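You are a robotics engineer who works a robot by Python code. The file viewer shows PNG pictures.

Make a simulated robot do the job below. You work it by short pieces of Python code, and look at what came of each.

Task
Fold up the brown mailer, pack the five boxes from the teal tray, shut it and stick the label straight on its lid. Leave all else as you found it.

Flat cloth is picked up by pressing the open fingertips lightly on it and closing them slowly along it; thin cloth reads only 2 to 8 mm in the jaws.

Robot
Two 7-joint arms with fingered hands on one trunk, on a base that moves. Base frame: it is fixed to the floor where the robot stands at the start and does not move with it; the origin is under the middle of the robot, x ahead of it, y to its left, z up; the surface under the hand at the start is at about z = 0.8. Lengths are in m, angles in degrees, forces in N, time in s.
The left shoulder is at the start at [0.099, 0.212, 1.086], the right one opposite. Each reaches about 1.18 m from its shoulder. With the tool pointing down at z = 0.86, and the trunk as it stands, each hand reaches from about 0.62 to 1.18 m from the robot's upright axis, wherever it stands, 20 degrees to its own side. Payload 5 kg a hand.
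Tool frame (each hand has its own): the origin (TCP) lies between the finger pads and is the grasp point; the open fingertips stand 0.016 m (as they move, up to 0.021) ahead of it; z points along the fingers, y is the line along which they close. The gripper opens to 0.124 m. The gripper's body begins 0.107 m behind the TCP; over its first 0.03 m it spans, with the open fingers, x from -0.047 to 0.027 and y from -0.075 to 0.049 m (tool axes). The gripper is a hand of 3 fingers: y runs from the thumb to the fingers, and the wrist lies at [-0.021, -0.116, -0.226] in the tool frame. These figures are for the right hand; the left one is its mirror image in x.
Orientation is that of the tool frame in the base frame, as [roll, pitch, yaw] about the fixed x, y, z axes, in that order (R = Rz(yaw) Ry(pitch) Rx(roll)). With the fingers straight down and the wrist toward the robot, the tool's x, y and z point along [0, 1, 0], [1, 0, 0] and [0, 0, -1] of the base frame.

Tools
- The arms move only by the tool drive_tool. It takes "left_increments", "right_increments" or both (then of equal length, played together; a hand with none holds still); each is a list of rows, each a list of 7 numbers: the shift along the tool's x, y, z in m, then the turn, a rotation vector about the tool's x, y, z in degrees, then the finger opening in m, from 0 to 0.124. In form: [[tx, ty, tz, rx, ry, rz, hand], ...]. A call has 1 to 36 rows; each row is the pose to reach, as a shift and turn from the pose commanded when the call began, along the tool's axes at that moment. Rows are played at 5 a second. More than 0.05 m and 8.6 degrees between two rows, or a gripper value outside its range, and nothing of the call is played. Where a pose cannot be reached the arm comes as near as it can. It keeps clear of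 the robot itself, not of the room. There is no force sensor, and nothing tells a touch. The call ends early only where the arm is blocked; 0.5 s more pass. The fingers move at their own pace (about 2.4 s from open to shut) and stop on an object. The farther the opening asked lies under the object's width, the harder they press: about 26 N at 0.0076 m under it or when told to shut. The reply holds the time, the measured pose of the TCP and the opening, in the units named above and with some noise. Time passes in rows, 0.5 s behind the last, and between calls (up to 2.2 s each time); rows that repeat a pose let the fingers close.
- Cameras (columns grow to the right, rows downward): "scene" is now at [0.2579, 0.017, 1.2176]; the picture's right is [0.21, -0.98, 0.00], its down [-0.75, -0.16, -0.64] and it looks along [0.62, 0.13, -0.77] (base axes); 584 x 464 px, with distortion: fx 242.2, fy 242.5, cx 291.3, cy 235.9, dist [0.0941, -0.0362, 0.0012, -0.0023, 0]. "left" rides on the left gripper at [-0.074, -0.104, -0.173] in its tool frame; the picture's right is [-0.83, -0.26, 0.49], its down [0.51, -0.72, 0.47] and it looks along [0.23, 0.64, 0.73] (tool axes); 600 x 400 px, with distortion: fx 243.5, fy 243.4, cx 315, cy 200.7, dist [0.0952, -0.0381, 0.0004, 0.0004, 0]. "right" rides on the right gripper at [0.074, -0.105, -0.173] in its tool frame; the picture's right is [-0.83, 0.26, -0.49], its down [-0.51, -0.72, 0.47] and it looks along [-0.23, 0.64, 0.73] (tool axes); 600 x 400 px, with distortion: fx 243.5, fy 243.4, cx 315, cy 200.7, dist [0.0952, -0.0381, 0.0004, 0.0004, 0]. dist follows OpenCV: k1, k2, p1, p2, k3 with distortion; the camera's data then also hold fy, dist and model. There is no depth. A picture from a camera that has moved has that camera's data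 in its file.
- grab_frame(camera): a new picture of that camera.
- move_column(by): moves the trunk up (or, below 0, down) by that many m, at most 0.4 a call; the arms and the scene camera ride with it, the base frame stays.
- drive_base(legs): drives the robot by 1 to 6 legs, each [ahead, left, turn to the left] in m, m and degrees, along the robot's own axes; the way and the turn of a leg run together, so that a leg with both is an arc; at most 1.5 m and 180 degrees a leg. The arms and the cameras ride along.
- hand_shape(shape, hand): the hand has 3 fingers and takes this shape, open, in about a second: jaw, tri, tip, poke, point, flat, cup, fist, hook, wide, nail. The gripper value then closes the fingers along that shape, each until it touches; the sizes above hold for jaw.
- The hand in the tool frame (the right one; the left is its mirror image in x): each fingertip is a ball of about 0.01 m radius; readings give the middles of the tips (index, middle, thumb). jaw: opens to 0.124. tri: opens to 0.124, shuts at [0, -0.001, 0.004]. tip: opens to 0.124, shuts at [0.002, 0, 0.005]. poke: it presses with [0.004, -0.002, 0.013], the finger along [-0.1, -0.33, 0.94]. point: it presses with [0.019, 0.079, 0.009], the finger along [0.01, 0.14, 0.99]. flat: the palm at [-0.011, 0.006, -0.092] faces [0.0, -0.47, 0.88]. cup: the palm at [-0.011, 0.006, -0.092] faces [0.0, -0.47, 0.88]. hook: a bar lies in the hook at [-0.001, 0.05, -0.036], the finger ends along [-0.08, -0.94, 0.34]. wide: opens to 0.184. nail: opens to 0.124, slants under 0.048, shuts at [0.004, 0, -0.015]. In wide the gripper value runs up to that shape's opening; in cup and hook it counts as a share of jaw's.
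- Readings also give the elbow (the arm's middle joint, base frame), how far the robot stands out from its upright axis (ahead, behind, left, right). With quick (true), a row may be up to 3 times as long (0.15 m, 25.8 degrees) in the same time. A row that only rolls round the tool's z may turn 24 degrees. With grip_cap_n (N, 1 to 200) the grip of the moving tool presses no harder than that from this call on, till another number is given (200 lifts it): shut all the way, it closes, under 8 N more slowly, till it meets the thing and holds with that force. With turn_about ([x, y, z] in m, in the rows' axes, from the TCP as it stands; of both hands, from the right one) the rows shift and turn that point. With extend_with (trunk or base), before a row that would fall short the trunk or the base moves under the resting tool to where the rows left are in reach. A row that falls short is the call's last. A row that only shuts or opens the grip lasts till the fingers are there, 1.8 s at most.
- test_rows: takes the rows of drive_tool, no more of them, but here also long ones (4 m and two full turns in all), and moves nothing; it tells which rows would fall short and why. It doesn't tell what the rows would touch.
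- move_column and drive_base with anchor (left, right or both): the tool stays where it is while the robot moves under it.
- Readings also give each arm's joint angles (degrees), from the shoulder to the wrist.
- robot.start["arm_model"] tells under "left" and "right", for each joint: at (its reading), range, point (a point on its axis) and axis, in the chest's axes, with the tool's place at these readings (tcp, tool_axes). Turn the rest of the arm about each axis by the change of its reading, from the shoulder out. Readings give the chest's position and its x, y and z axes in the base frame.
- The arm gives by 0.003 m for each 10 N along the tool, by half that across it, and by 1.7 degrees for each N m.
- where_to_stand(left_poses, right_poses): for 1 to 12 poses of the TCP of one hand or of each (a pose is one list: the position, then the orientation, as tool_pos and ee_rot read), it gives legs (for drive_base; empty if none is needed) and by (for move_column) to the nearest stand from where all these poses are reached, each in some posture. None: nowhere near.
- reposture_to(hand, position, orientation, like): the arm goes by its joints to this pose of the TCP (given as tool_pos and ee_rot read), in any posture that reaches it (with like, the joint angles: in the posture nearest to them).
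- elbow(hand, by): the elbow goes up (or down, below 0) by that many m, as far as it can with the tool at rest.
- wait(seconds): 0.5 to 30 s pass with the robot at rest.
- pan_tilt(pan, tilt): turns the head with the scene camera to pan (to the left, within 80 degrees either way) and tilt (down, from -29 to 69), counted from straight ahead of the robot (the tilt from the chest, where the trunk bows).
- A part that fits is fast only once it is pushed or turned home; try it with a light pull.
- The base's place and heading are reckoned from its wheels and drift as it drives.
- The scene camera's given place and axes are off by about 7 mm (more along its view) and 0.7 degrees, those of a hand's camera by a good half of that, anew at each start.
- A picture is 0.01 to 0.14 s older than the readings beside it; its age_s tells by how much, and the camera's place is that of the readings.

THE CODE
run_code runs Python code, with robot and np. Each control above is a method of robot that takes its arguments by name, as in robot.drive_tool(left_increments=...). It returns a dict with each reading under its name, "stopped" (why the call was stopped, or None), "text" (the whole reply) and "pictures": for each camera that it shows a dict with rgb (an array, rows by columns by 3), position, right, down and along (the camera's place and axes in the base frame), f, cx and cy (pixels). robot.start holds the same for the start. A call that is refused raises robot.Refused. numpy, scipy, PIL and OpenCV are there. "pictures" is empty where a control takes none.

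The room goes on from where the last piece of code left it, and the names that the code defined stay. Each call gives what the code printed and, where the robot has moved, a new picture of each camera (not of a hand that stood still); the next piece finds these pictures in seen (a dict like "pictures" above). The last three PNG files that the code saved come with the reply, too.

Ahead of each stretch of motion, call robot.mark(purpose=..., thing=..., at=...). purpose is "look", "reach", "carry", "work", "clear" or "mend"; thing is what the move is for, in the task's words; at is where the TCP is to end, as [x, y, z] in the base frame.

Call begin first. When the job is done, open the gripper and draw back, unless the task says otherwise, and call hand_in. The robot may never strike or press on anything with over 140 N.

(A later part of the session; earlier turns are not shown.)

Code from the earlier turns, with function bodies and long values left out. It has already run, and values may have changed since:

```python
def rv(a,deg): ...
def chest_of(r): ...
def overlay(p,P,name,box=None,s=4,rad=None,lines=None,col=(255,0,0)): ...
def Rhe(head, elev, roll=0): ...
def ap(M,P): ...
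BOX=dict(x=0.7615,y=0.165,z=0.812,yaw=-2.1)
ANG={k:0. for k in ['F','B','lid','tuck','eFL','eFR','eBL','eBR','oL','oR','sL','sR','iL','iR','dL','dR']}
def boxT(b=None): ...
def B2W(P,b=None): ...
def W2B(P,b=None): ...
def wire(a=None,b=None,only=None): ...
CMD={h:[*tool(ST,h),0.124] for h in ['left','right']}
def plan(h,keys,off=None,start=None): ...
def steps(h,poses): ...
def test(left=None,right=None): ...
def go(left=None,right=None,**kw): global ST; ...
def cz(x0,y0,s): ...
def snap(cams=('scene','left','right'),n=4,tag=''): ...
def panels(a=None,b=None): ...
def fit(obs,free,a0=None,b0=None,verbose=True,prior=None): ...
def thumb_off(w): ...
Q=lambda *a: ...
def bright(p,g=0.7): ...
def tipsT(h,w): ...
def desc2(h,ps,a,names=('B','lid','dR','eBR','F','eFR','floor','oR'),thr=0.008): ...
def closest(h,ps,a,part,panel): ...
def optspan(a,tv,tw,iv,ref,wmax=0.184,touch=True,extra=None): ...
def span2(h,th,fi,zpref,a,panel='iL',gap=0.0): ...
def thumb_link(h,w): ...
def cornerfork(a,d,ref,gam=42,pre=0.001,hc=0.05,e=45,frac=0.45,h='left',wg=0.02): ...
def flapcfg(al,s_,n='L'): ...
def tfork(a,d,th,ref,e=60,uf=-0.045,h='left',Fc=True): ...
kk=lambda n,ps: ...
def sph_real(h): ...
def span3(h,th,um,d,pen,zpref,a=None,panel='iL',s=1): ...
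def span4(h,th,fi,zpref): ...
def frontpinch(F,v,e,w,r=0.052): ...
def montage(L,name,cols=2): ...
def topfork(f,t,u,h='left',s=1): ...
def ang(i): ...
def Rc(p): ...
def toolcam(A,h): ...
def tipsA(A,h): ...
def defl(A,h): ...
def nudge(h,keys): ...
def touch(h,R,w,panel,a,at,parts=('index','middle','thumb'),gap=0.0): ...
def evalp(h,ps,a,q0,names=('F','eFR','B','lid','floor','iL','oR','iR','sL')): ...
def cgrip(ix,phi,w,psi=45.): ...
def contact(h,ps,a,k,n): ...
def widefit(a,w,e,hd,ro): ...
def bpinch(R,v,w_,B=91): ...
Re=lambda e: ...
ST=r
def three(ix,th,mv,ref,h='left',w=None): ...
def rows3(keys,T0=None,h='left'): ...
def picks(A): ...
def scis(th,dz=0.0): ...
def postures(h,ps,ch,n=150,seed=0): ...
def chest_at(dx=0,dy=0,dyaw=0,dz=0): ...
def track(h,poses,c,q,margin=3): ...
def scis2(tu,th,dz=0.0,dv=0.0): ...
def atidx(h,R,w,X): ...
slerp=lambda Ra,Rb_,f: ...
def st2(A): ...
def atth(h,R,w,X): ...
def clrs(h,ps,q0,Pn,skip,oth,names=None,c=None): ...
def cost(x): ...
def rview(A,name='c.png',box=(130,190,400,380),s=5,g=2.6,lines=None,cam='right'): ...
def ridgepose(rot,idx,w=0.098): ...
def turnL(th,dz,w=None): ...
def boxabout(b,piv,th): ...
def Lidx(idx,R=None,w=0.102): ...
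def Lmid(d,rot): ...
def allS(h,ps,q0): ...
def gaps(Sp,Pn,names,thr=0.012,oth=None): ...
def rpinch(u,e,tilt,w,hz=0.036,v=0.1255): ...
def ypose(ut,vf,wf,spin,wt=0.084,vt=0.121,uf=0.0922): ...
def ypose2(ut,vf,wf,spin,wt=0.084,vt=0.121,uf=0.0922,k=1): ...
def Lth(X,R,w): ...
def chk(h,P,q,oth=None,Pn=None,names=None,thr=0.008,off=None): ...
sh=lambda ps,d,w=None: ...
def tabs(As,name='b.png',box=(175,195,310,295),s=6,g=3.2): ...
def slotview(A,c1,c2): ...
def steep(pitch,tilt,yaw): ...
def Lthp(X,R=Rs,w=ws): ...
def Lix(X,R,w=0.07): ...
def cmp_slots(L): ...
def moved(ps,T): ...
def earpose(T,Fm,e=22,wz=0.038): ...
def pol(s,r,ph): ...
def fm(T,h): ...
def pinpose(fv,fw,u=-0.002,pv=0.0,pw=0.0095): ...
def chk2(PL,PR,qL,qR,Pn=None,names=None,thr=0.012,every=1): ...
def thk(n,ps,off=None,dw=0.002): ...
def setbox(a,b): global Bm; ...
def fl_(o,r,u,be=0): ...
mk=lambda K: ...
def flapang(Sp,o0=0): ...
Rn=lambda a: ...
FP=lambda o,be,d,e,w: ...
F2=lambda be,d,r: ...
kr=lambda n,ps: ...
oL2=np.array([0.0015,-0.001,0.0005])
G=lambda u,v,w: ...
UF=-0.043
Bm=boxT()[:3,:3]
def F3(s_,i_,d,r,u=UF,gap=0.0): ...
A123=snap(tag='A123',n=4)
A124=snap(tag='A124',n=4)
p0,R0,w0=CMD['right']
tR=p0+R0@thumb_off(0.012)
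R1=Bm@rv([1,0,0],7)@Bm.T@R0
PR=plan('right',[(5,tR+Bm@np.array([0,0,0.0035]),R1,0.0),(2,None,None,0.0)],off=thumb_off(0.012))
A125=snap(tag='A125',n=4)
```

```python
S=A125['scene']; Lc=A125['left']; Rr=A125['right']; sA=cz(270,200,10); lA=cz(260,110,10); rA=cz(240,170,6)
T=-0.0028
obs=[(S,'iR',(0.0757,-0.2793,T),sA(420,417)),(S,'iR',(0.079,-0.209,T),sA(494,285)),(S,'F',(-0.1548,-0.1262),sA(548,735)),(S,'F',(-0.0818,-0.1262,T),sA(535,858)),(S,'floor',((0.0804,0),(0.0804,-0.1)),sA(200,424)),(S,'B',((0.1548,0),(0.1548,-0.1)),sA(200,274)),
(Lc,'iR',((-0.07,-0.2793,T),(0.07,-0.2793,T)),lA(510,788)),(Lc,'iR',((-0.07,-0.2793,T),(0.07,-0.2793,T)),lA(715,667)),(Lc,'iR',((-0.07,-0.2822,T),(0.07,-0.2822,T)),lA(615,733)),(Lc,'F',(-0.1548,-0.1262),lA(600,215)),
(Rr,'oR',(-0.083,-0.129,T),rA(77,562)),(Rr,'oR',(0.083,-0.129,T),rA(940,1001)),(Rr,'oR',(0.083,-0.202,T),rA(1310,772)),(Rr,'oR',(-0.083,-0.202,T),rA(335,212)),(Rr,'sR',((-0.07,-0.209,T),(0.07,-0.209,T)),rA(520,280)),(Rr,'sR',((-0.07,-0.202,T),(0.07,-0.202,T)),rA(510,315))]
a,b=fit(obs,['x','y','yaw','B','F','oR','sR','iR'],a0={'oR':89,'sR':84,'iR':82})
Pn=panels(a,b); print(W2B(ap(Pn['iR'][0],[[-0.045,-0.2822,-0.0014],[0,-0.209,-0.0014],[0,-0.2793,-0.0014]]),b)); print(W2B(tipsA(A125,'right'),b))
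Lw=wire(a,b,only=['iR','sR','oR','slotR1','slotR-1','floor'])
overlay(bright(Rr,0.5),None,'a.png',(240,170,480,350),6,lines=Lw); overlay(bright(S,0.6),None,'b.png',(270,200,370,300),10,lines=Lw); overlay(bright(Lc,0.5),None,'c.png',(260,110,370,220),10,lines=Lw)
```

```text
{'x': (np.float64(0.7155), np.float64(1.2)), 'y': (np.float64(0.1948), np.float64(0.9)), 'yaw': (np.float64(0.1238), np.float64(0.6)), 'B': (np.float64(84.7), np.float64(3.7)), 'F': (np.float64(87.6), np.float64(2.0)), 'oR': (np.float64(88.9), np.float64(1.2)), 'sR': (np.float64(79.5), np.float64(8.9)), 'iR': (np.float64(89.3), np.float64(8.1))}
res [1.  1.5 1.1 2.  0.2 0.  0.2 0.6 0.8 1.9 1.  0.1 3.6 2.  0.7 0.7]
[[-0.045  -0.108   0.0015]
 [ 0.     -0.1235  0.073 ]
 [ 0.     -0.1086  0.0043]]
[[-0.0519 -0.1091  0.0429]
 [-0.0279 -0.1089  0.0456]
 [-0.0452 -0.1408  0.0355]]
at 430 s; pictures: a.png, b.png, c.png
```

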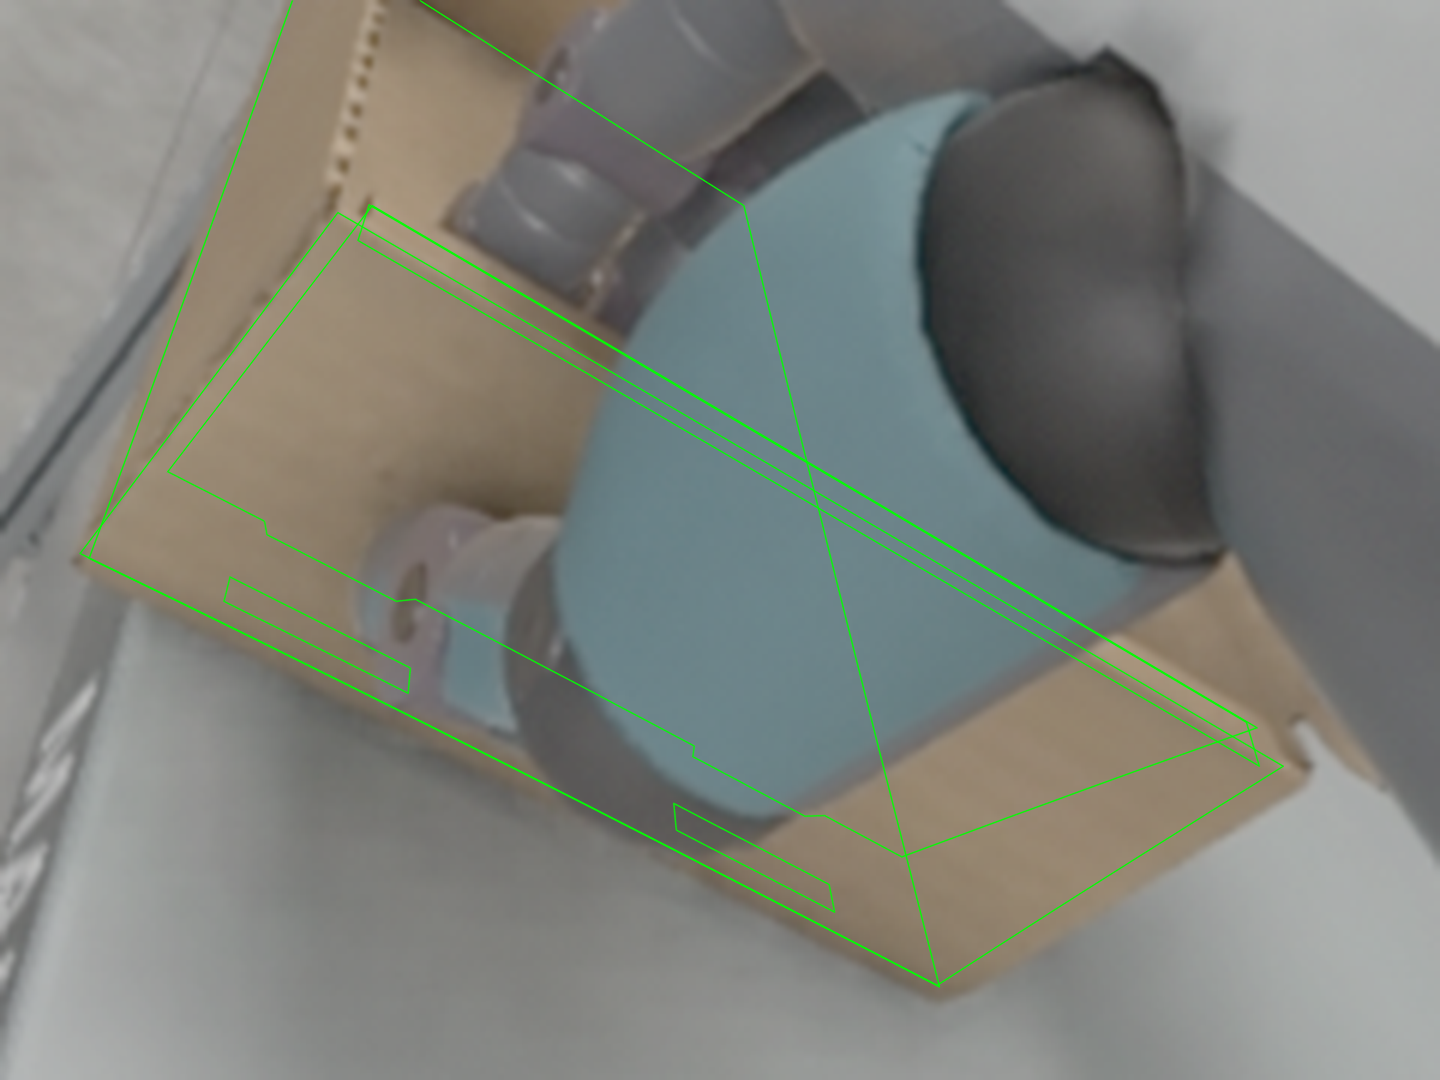

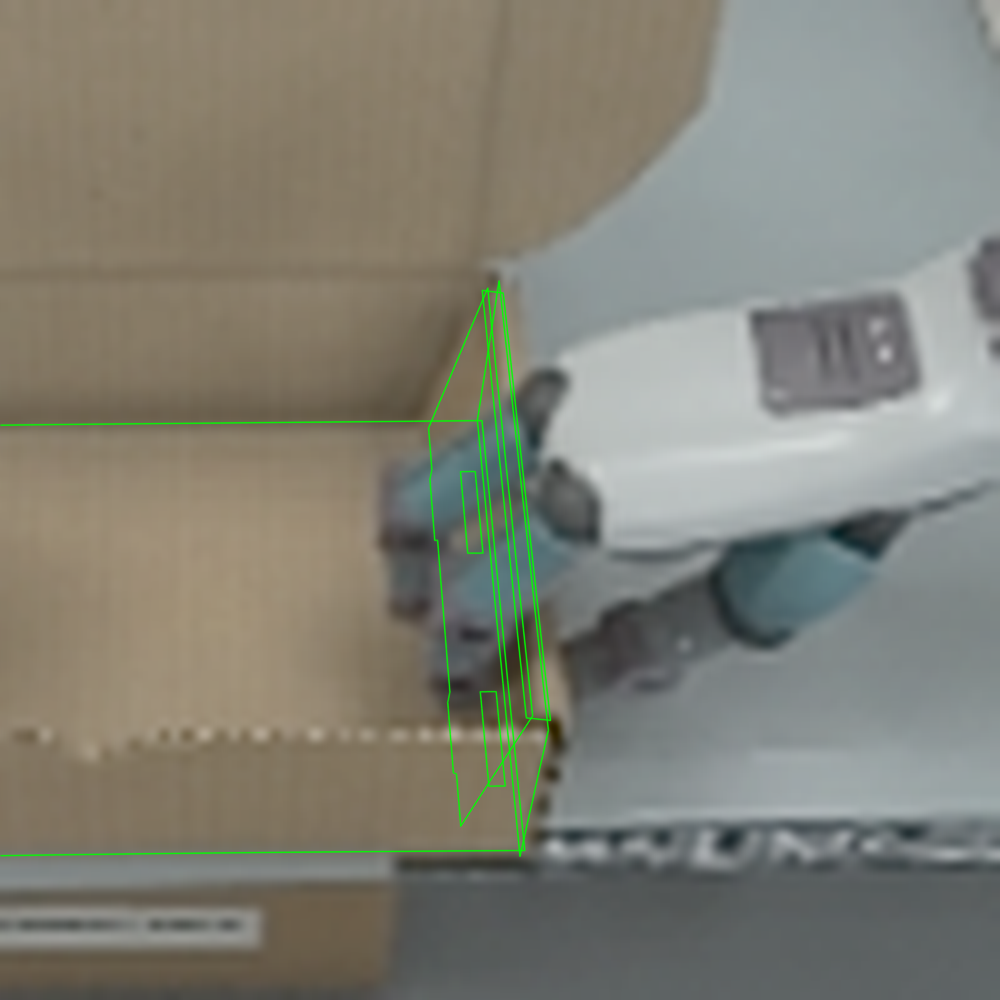

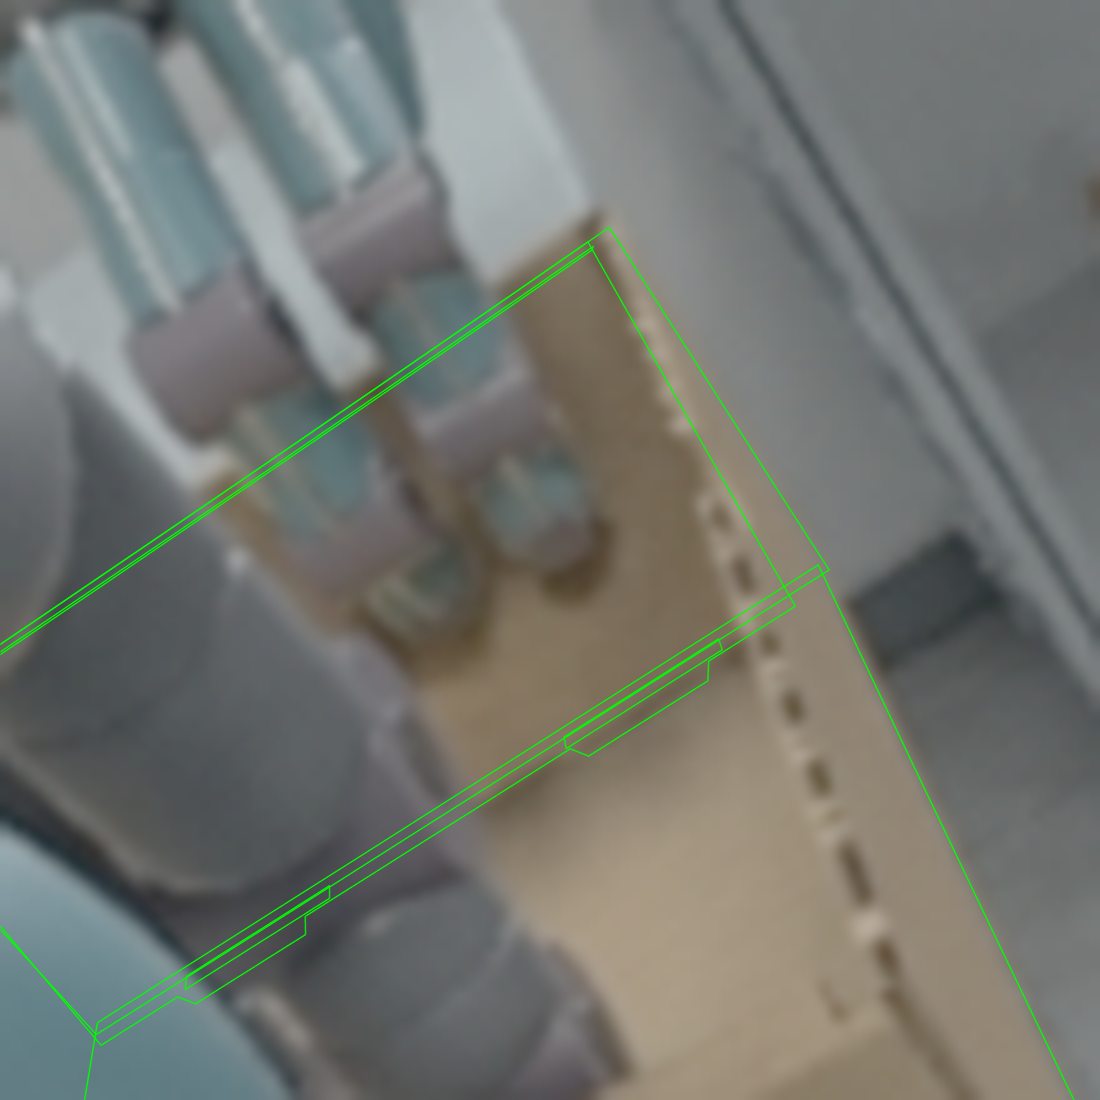

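```python
BOX.update(x=0.7160,y=0.1938,yaw=0.0); Bm=boxT()[:3,:3]; ANG.update(oR=89,sR=80,iR=89,B=84.5)
def TF(f,t,u=UF-0.001):
    ps,e=topfork(f,t,u,h='right',s=-1); return ps,e
pa,ea=TF((-0.1035,0.040),(-0.1415,0.031)); pb,eb=TF((-0.0985,0.0185),(-0.1405,0.0145)); print(ea,pa[2],eb,pb[2])
Rc_=Q(90,73); pc=[B2W((UF-0.001,-0.1265,0.0205))-Rc_@np.array([0,0,0.004]),Rc_,0.0]
PR=plan('right',[kr(3,pa),kr(5,pb),kr(6,pc),(2,None,None,0.0)]); print(steps('right',PR))
qR=np.array(ST['right_joint angles']); q=chk('right',PR[2::3],qR,names=['B','lid','dR','F','tuck','floor','sR'],thr=0.012)
robot.mark(purpose='work',thing='press the right inner wall out against the ears',at=PR[-1][0].tolist())
go(right=PR,grip_cap_n=32)
A126=snap(tag='A126',n=4); st2(A126)
overlay(bright(A126['right'],0.5),None,'a.png',(240,130,480,350),5); overlay(bright(A126['scene'],0.6),None,'b.png',(270,200,370,300),10); overlay(bright(A126['left'],0.5),None,'c.png',(260,110,370,220),10)
```

```text
75.35487665518882 0.018690397751757792 83.33733903787433 0.021855287337000064
(np.float64(0.005353952472131427), np.float64(2.4899157780812864))
[ 110.   49. -126.  106.  -29.   24.   90.] 0.0 [[-0.052, -0.104, 0.04], [-0.028, -0.103, 0.04], [-0.044, -0.141, 0.031]] {}
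[ 113.   45. -130.  107.  -39.   21.  101.] 0.0 [[-0.053, -0.099, 0.025], [-0.028, -0.099, 0.025], [-0.044, -0.141, 0.02]] {}
[ 114.   44. -132.  107.  -40.   20.  102.] 0.0 [[-0.052, -0.1, 0.019], [-0.028, -0.1, 0.019], [-0.044, -0.14, 0.015]] {'in-floor': 9, 'mi-floor': 9, 'th-floor': 8, 'in-table': 12, 'mi-table': 12, 'th-table': 7}
[ 109.   49. -127.  105.  -28.   23.   87.] 0.0 [[-0.052, -0.112, 0.022], [-0.028, -0.112, 0.022], [-0.044, -0.138, 0.016]] {'in-floor': 12, 'mi-floor': 12, 'th-floor': 8, 'th-table': 8}
[ 106.   50. -124.  104.  -26.   25.   84.] 0.0 [[-0.052, -0.117, 0.023], [-0.028, -0.117, 0.022], [-0.044, -0.137, 0.017]] {'in-sR': 8, 'th-floor': 8, 'th-table': 10}
left pos [0.6767 0.3211 0.8584] err mm [1.1 0.6 2.5] rot err [ 0.2  0.2 -0. ] w 0.0107 jaw q [ 66.  60. -69. 102. 125. -50. -79.] elb [0.36 0.77 1.13]
right pos [0.6715 0.0672 0.8262] err mm [0.5 1.6 1.2] rot err [-0.1  0.1 -0.3] w 0.0138 jaw q [ 106.   50. -124.  104.  -25.   25.   84.] elb [ 0.48 -0.4   1.27]
t 433.8 stopped None
["right joints allow a turn about the tool's z of: [180.0, -260.0]"]
[[-0.0483, 0.1163, 0.0551], [-0.025, 0.1146, 0.0568], [-0.0405, 0.1392, 0.0474]] (array([0.3, 1.3, 1.2]), array([0.1, 0.2, 0. ])) 
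 [[-0.0523, -0.1147, 0.023], [-0.0307, -0.1137, 0.0225], [-0.0447, -0.1378, 0.0176]] (array([-0.2,  0.3, -0.4]), array([-0.1,  0.2, -0.3]))
at 434 s; pictures: scene, right, a.png, b.png, c.png
```

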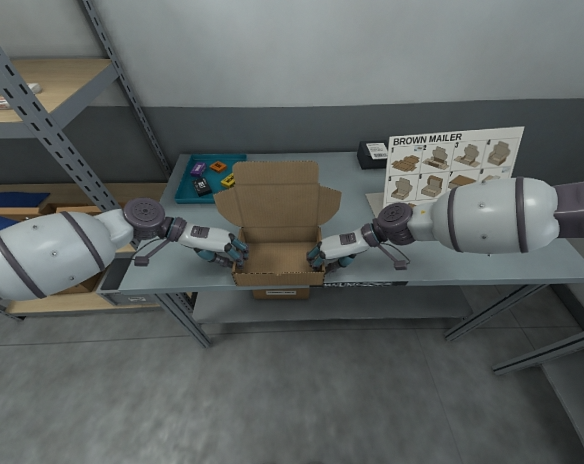

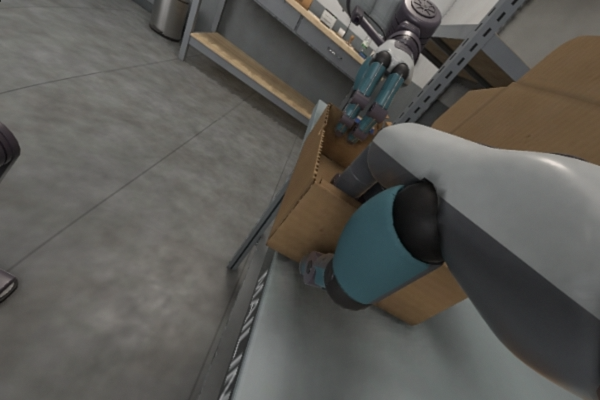

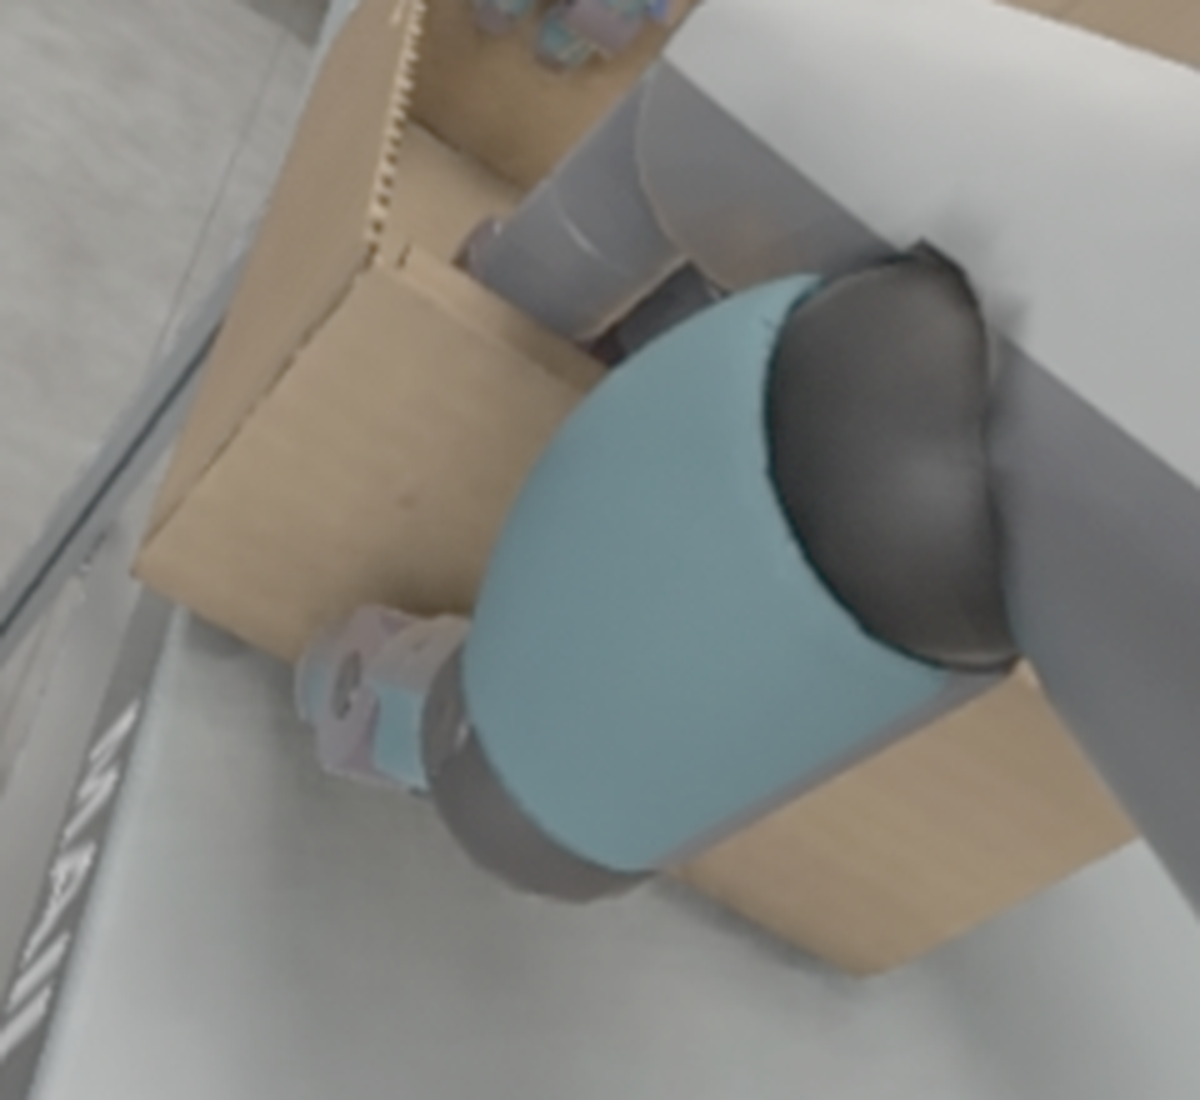

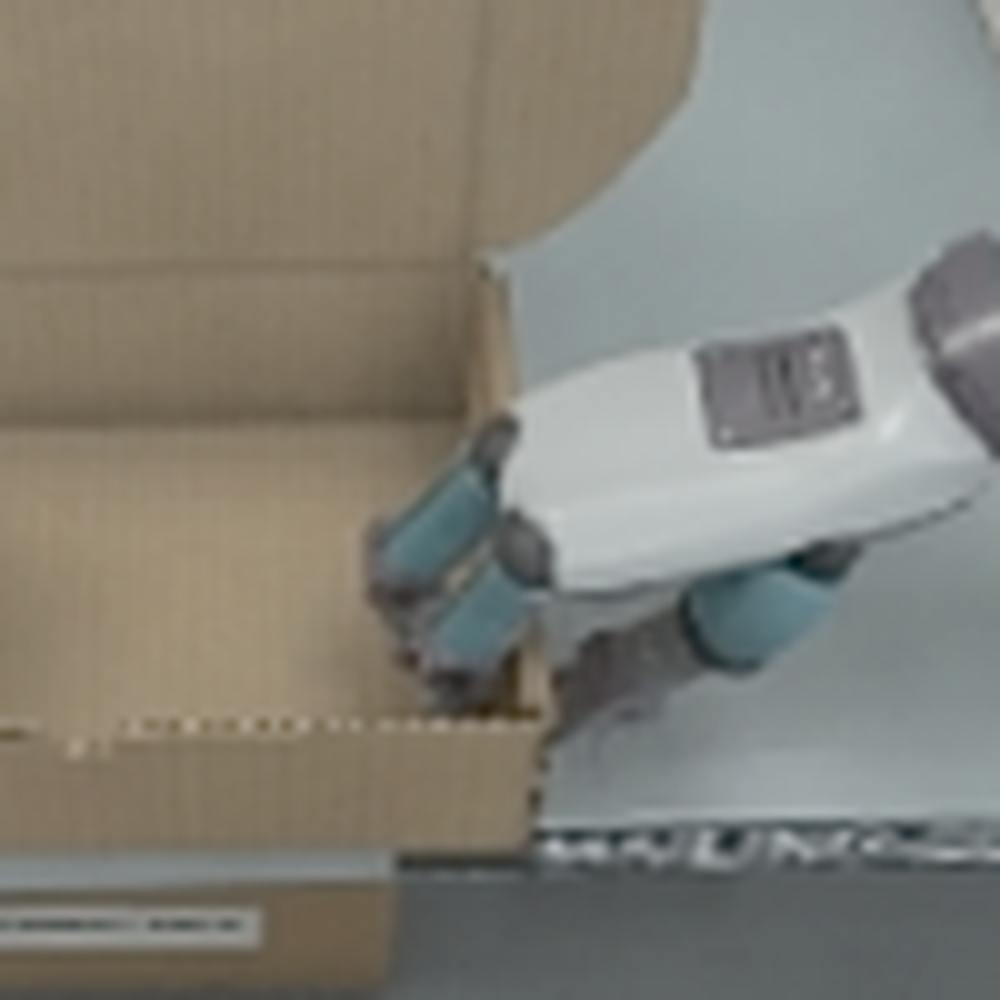

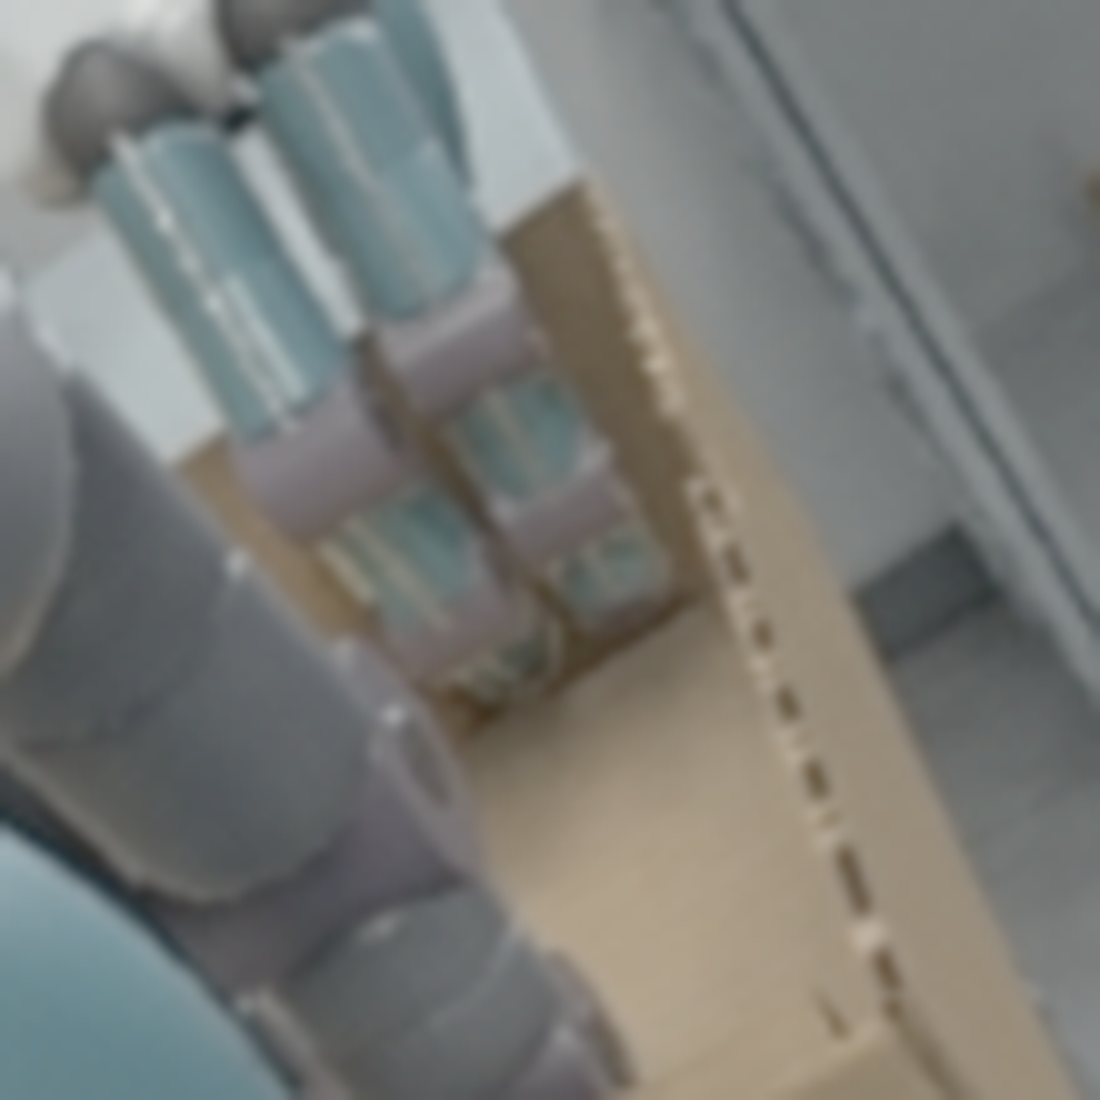

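```python
ANG.update(oR=90,sR=72,iR=108)
p0,R0,w0=CMD['right']; R1=Bm@rv([1,0,0],-6)@Bm.T@R0; o4=np.array([0,0,0.004])
PR=plan('right',[(6,p0+R0@o4+np.array([0,0,-0.005]),R1,0.0)],off=o4)
pl,Rl,wl=CMD['left']; c0=W2B(pl)
Rp=Q(-90,71,0); mid=tipsT('left',0.07)[:2].mean(0)
LP=lambda u,v,w:B2W((u,v,w))-Rp@mid-oL2
UP=0.027
KL=[(3,B2W(c0+[0,0,0.001]),Rl,0.032),(4,B2W(c0+[0.002,-0.002,0.052]),Rl,0.04),(5,B2W((-0.005,0.03,0.115)),slerp(Rl,Rp,0.6),0.062),(5,LP(UP,-0.110,0.112),Rp,0.07),(4,LP(UP,-0.1215,0.092),Rp,0.07)]
PL=plan('left',KL); print(steps('left',PL))
qL=np.array(ST['left_joint angles']); qR=np.array(ST['right_joint angles']); ch=chest_of(ST)
chk2(PL,PR,qL,qR,thr=0.016,names=['B','lid','dR','dL','F','tuck','sR','sL'],every=2)
chk2([[LP(UP,-0.1215,0.083),Rp,0.07]],PR[-1:],qL,qR,thr=0.03,names=['B','lid','dR','dL','F','tuck','sR','sL'])
```

```text
(np.float64(0.026146625378138725), np.float64(0.494824992001439))
0 L [ 66  60 -69 103 125 -49 -79] 0.0 {'in-sL': 4, 'mi-sL': 6, 'th-sL': 16} R [ 107   50 -125  105  -26   25   85] 0.0 {'in-sR': 8, 'mi-sR': 14, 'in-table': 14, 'mi-table': 14, 'th-table': 9}
2 L [ 66  60 -69 103 125 -49 -79] 0.0 {'in-sL': 11, 'mi-sL': 13} R [ 109   48 -128  105  -27   23   87] 0.0 {'in-sR': 10, 'in-table': 12, 'mi-table': 12, 'th-table': 8}
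4 L [ 68  61 -68 104 125 -50 -77] 0.0 {'th-sL': 11} R [ 112   47 -131  106  -28   21   90] 0.0 {'in-sR': 12, 'in-table': 10, 'mi-table': 10, 'th-table': 6}
6 L [ 70  62 -68 106 125 -50 -74] 0.0 {} R [ 113   46 -132  106  -29   21   90] 0.0 {'in-sR': 12, 'in-table': 9, 'mi-table': 9, 'th-table': 6}
8 L [ 72  59 -69 106 122 -49 -70] 0.0 {'th-sL': 13} R [ 113   46 -132  106  -29   21   90] 0.0 {'in-sR': 12, 'in-table': 9, 'mi-table': 9, 'th-table': 6}
10 L [ 75  54 -71 105 118 -48 -64] 0.0 {} R [ 113   46 -132  106  -29   21   90] 0.0 {'in-sR': 12, 'in-table': 9, 'mi-table': 9, 'th-table': 6}
12 L [ 77  50 -73 104 114 -46 -59] 0.0 {} R [ 113   46 -132  106  -29   21   90] 0.0 {'in-sR': 12, 'in-table': 9, 'mi-table': 9, 'th-table': 6}
14 L [ 79  44 -75 101 110 -45 -55] 0.0 {} R [ 113   46 -132  106  -29   21   90] 0.0 {'in-sR': 12, 'in-table': 9, 'mi-table': 9, 'th-table': 6}
16 L [ 79  41 -77 100 108 -44 -53] 0.0 {'wr-lid': 4, 'wr-dL': 7, 'wr-tuck': 2, 'in*pa': 5} R [ 113   46 -132  106  -29   21   90] 0.0 {'in-sR': 12, 'in-table': 9, 'mi-table': 9, 'th-table': 6}
18 L [ 79  40 -77  99 107 -43 -53] 0.0 {'wr-lid': -2, 'wr-dL': 1, 'wr-tuck': -2, 'in*pa': 3} R [ 113   46 -132  106  -29   21   90] 0.0 {'in-sR': 12, 'in-table': 9, 'mi-table': 9, 'th-table': 6}
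20 L [ 78  40 -77  98 107 -43 -54] 0.0 {'in-sR': 8, 'mi-sR': 8, 'wr-lid': -5, 'wr-dL': -4, 'wr-tuck': -4, 'in*pa': 2} R [ 113   46 -132  106  -29   21   90] 0.0 {'in-sR': 12, 'in-table': 9, 'mi-table': 9, 'th-table': 6}
0 L [ 78  39 -78  98 107 -42 -54] 0.0 {'in-sR': -1, 'mi-sR': -1, 'pa-lid': 19, 'pa-dL': 22, 'pa-tuck': 18, 'wr-lid': -5, 'wr-dL': -5, 'wr-tuck': -3, 'in*mi': 16, 'in*pa': 2, 'mi*pa': 26} R [ 111   47 -129  106  -34   22   95] 0.0 {'in-F': 19, 'in-sR': 12, 'mi-sR': 20, 'th-F': 28, 'th-sR': 26, 'in-table': 9, 'mi-table': 9, 'th-table': 6}
at 434 s; pictures: none, as the robot has not moved
```

```python
R1=Bm@rv([0,1,0],-10)@rv([1,0,0],-5)@Bm.T@R0
PR=plan('right',[(8,p0+R0@o4+np.array([0,0,-0.0048]),R1,0.0)],off=o4)
Rp=Bm@rv([0,1,0],-5)@Rhe(-90,71,0); UP=0.023
KL=[(3,B2W(c0+[0,0,0.001]),Rl,0.032),(4,B2W(c0+[0.002,-0.002,0.054]),Rl,0.04),(5,B2W((-0.005,0.03,0.118)),slerp(Rl,Rp,0.6),0.062),(5,LP(UP,-0.108,0.114),Rp,0.07),(4,LP(UP,-0.1215,0.094),Rp,0.07)]
PL=plan('left',KL); print(steps('left',PL),steps('right',PR))
chk2(PL[12:],PR[-1:],qL,qR,thr=0.016,names=['B','lid','dR','dL','F','tuck','sR','sL'],every=2)
chk2([[LP(UP,-0.1215,0.083),Rp,0.07]],PR[-1:],qL,qR,thr=0.03,names=['B','lid','dR','dL','F','tuck','sR','sL'])
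test(PL,PR)
```

```text
(np.float64(0.026128568397011595), np.float64(0.9290948680655716)) (np.float64(0.0007473497796504381), np.float64(1.7258914795357843))
0 L [ 77  50 -73 106 111 -44 -60] 0.0 {} R [ 111   50 -130  111  -36   12   87] 0.0 {'in-F': 9, 'in-sR': 11, 'in-table': 8, 'mi-table': 12, 'th-table': 6}
2 L [ 78  46 -75 104 106 -42 -55] 0.0 {} R [ 111   50 -130  111  -36   12   87] 0.0 {'in-F': 9, 'in-sR': 11, 'in-table': 8, 'mi-table': 12, 'th-table': 6}
4 L [ 79  43 -77 103 104 -41 -53] 0.0 {} R [ 111   50 -130  111  -36   12   87] 0.0 {'in-F': 9, 'in-sR': 11, 'in-table': 8, 'mi-table': 12, 'th-table': 6}
6 L [ 79  42 -77 102 103 -40 -53] 0.0 {'wr-lid': 15, 'wr-tuck': 14} R [ 111   50 -130  111  -36   12   87] 0.0 {'in-F': 9, 'in-sR': 11, 'in-table': 8, 'mi-table': 12, 'th-table': 6}
8 L [ 78  41 -78 101 103 -39 -53] 0.0 {'in-sR': 9, 'mi-sR': 11, 'wr-lid': 12, 'wr-dL': 13, 'wr-tuck': 13, 'in*pa': 15} R [ 111   50 -130  111  -36   12   87] 0.0 {'in-F': 9, 'in-sR': 11, 'in-table': 8, 'mi-table': 12, 'th-table': 6}
0 L [ 77  41 -77 101 102 -39 -54] 0.0 {'in-sR': -2, 'mi-sR': 0, 'wr-lid': 12, 'wr-dL': 11, 'wr-tuck': 13, 'in*mi': 26, 'in*pa': 13} R [ 111   50 -130  111  -36   12   87] 0.0 {'in-F': 9, 'in-sR': 11, 'mi-sR': 18, 'th-F': 28, 'th-sR': 28, 'in-table': 8, 'mi-table': 12, 'th-table': 6}
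left 21 rows, max step [0.026 0.929]
right 21 rows, max step [0.001 1.726]
every row is in reach
left fingertips at the last pose, as now bent (base frame): [[0.728, 0.105, 0.887], [0.751, 0.104, 0.89], [0.735, 0.129, 0.881]]
right fingertips at the last pose, as now bent (base frame): [[0.663, 0.081, 0.82], [0.685, 0.082, 0.824], [0.671, 0.057, 0.818]]
at 434 s; pictures: scene
```

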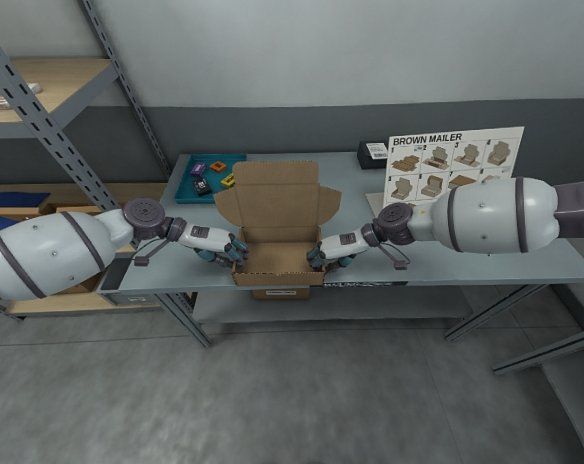

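```python
robot.mark(purpose='work',thing='press the right inner wall out against the ears',at=PR[-1][0].tolist())
go(right=PR,grip_cap_n=15)
robot.mark(purpose='reach',thing='top of the right inner wall of the brown mailer',at=PL[-1][0].tolist())
go(left=PL,grip_cap_n=60)
A127=snap(tag='A127',n=4); st2(A127)
Lw=wire(only=['iR','sR','oR','slotR1','slotR-1','floor','B','F'])
T3=np.r_[tipsA(A127,'left'),tipsA(A127,'right')]
overlay(bright(A127['right'],0.55),T3,'a.png',(200,100,520,380),4,0.009,lines=Lw); overlay(bright(A127['scene'],0.6),T3,'b.png',(230,190,370,300),9,0.009,lines=Lw); overlay(bright(A127['left'],0.55),T3,'c.png',(220,110,460,330),5,0.009,lines=Lw)
```

```text
left pos [0.6765 0.3206 0.8579] err mm [0.9 0.1 2. ] rot err [0.3 0.1 0.1] w 0.0108 jaw q [ 66.  60. -69. 102. 125. -50. -79.] elb [0.36 0.77 1.13]
right pos [0.6715 0.0685 0.8217] err mm [1.2 2.5 1.4] rot err [ 0.5  0.3 -0. ] w 0.0102 jaw q [ 111.   49. -131.  110.  -32.   12.   84.] elb [ 0.48 -0.39  1.29]
t 435.9 stopped None
["right joints allow a turn about the tool's z of: [180.0, -250.0]"]
left pos [0.7346 0.1163 0.8869] err mm [-0.  -0.9  0.9] rot err [-0.3  0.4  0.3] w 0.0678 jaw q [ 79.  41. -79. 101. 104. -39. -54.] elb [0.49 0.66 1.11]
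right pos [0.6717 0.0686 0.8218] err mm [1.4 2.6 1.5] rot err [ 0.5  0.4 -0. ] w 0.0086 jaw q [ 111.   49. -131.  110.  -32.   12.   84.] elb [ 0.49 -0.4   1.29]
t 441.4 stopped None
["left joints allow a turn about the tool's z of: [150.0, -20.0]"]
[[0.0114, -0.1206, 0.093], [0.0347, -0.12, 0.0951], [0.0212, -0.036, 0.0666]] (array([ 1.6, -0.5,  1.1]), array([-0.3,  0.5,  0.2])) 
 [[-0.0524, -0.1118, 0.0154], [-0.0281, -0.1118, 0.0205], [-0.0441, -0.1369, 0.012]] (array([1.4, 2.6, 0.3]), array([ 0.4,  0.3, -0.1]))
at 441 s; pictures: scene, right, left, a.png, b.png, c.png
```

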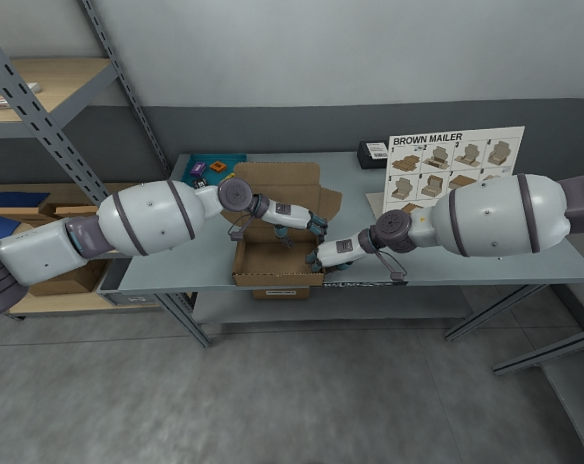

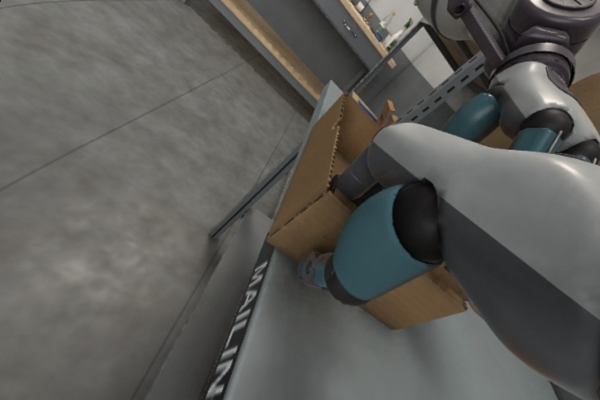

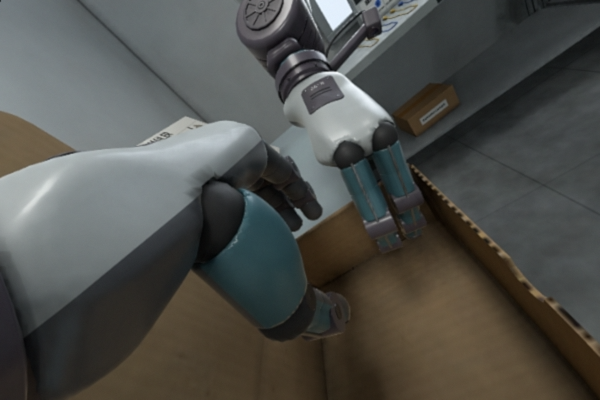

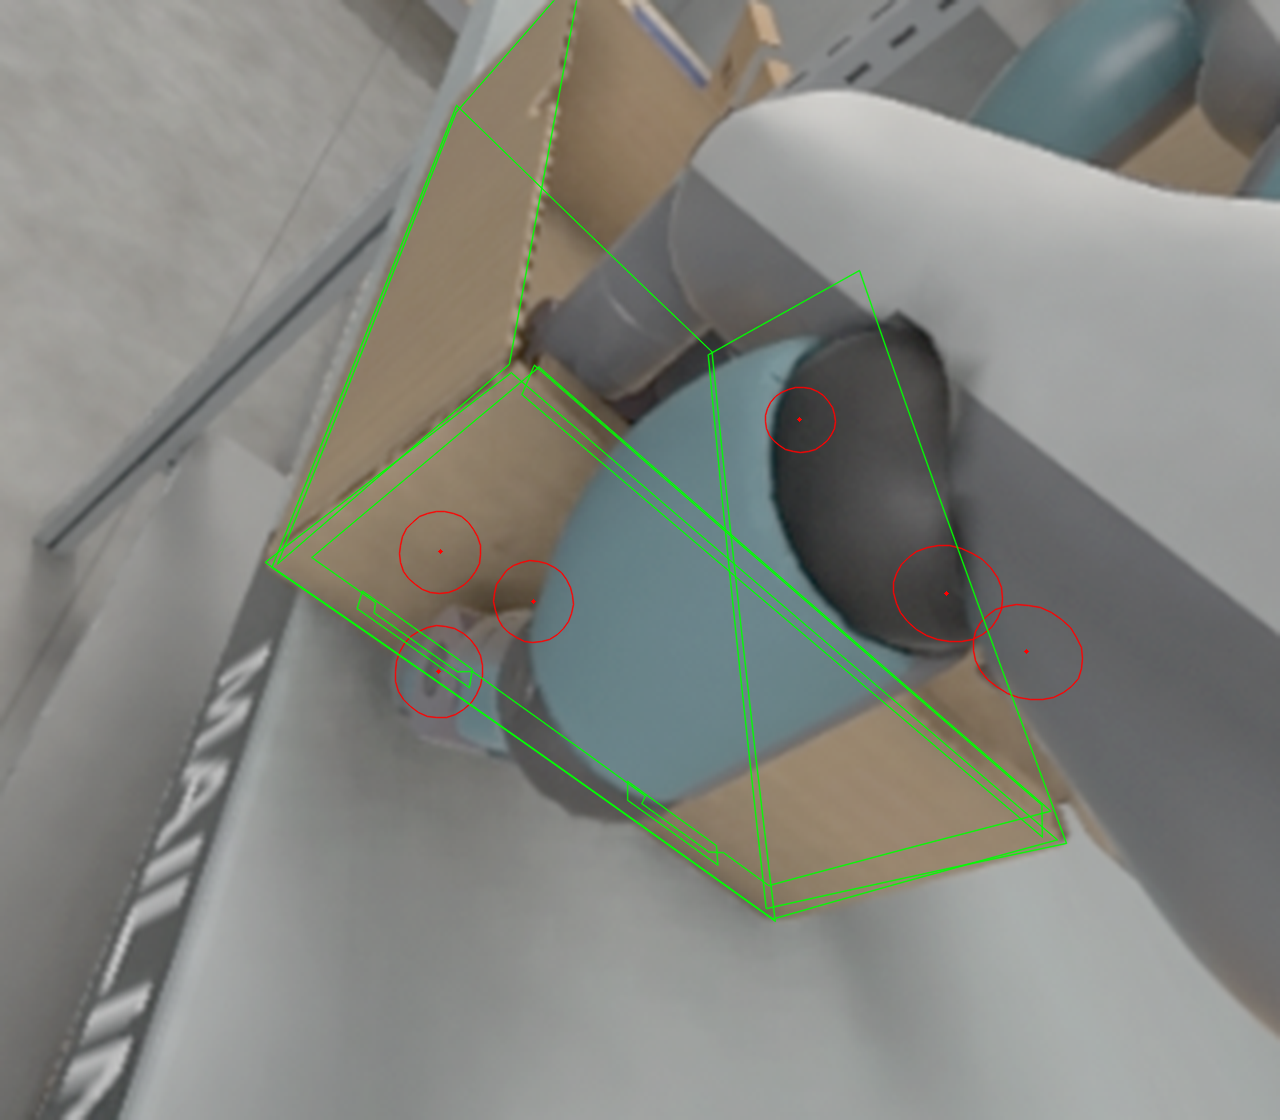

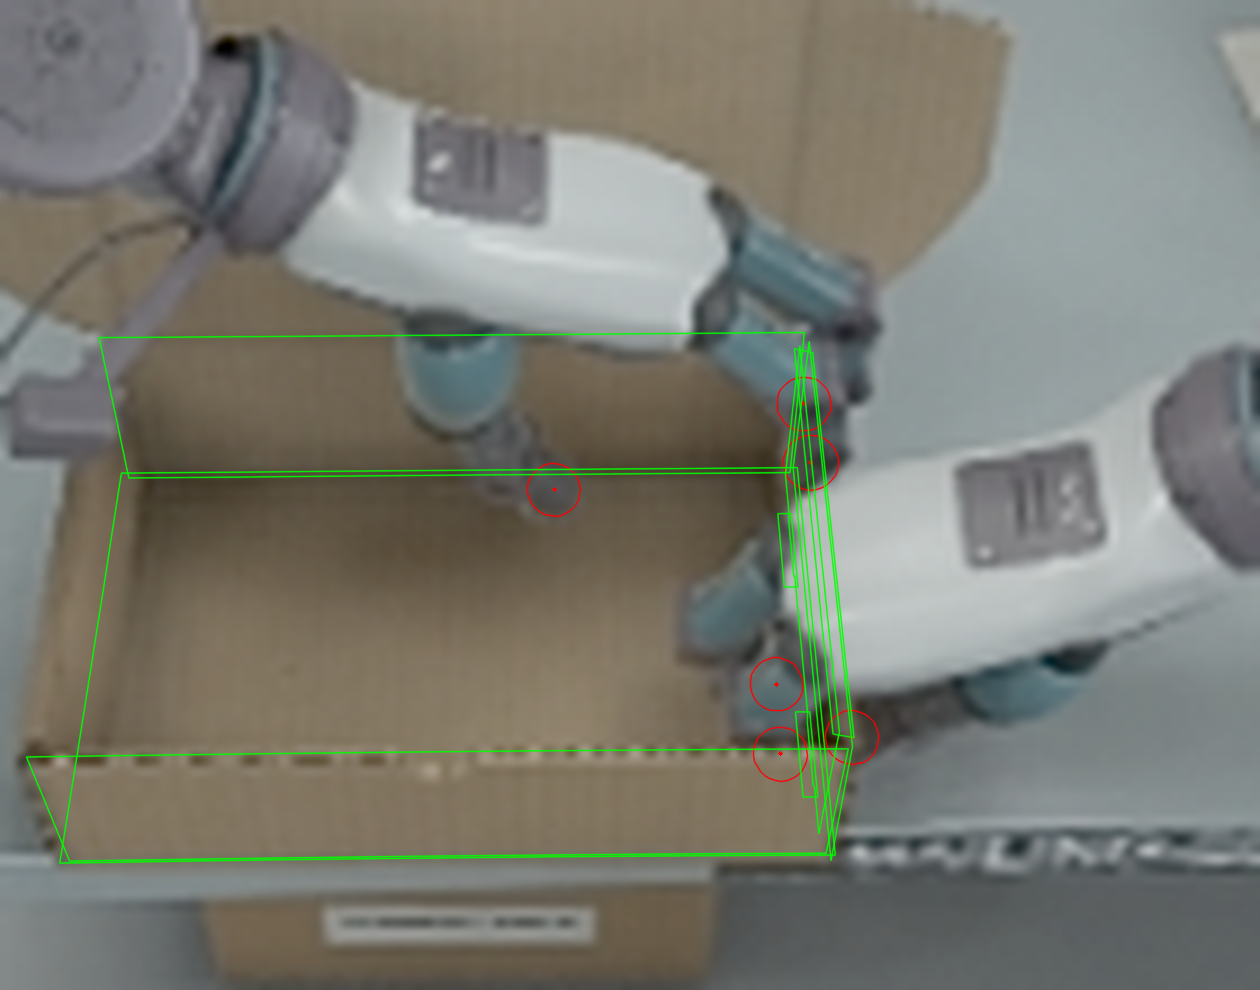

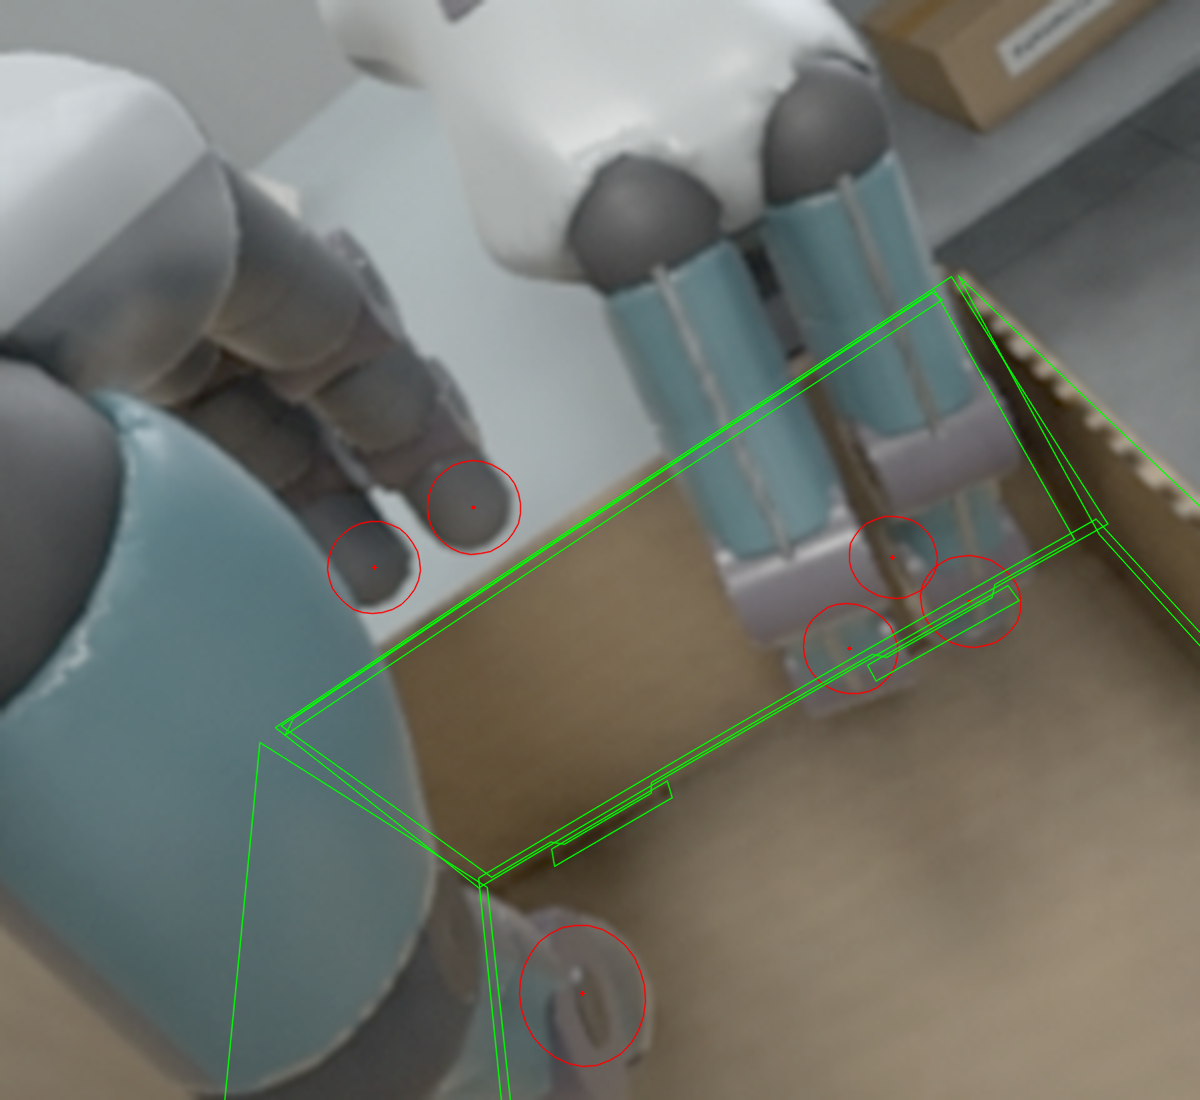

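```python
PL=plan('left',[(7,LP(UP,-0.1222,0.0715),Rp,0.07),(1,None,None,None)])
robot.mark(purpose='work',thing='press the right inner wall down so its tabs lock',at=PL[-1][0].tolist())
go(left=PL)
A128=snap(tag='A128',n=3); st2(A128)
T3=np.r_[tipsA(A128,'left'),tipsA(A128,'right')]
overlay(bright(A128['right'],0.55),None,'a.png',(200,100,520,380),4); overlay(bright(A127['left'],0.45),None,'b.png',(280,180,440,310),8); overlay(bright(A128['left'],0.45),None,'c.png',(280,160,440,290),8)
```

```text
left pos [0.7362 0.1159 0.8749] err mm [ 1.6 -0.6 11.4] rot err [-2.  -0.2  0.1] w 0.0688 jaw q [ 76.  40. -77. 100. 106. -38. -58.] elb [0.48 0.66 1.1 ]
right pos [0.6713 0.0687 0.8216] err mm [1.  2.7 1.3] rot err [ 0.5  0.3 -0.1] w 0.0083 jaw q [ 111.   49. -131.  110.  -32.   12.   84.] elb [ 0.49 -0.4   1.29]
t 443.6 stopped None
["left joints allow a turn about the tool's z of: [150.0, -20.0]"]
[[0.0107, -0.1226, 0.0827], [0.0344, -0.1227, 0.0865], [0.0209, -0.0389, 0.0536]] (array([ 1. , -2.1, 11.9]), array([-2.1, -0.1,  0. ])) 
 [[-0.0531, -0.1135, 0.0153], [-0.0293, -0.114, 0.0198], [-0.0435, -0.1388, 0.0122]] (array([0.6, 0.9, 0.2]), array([ 0.4,  0.1, -0.1]))
at 444 s; pictures: scene, left, a.png, b.png, c.png
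```

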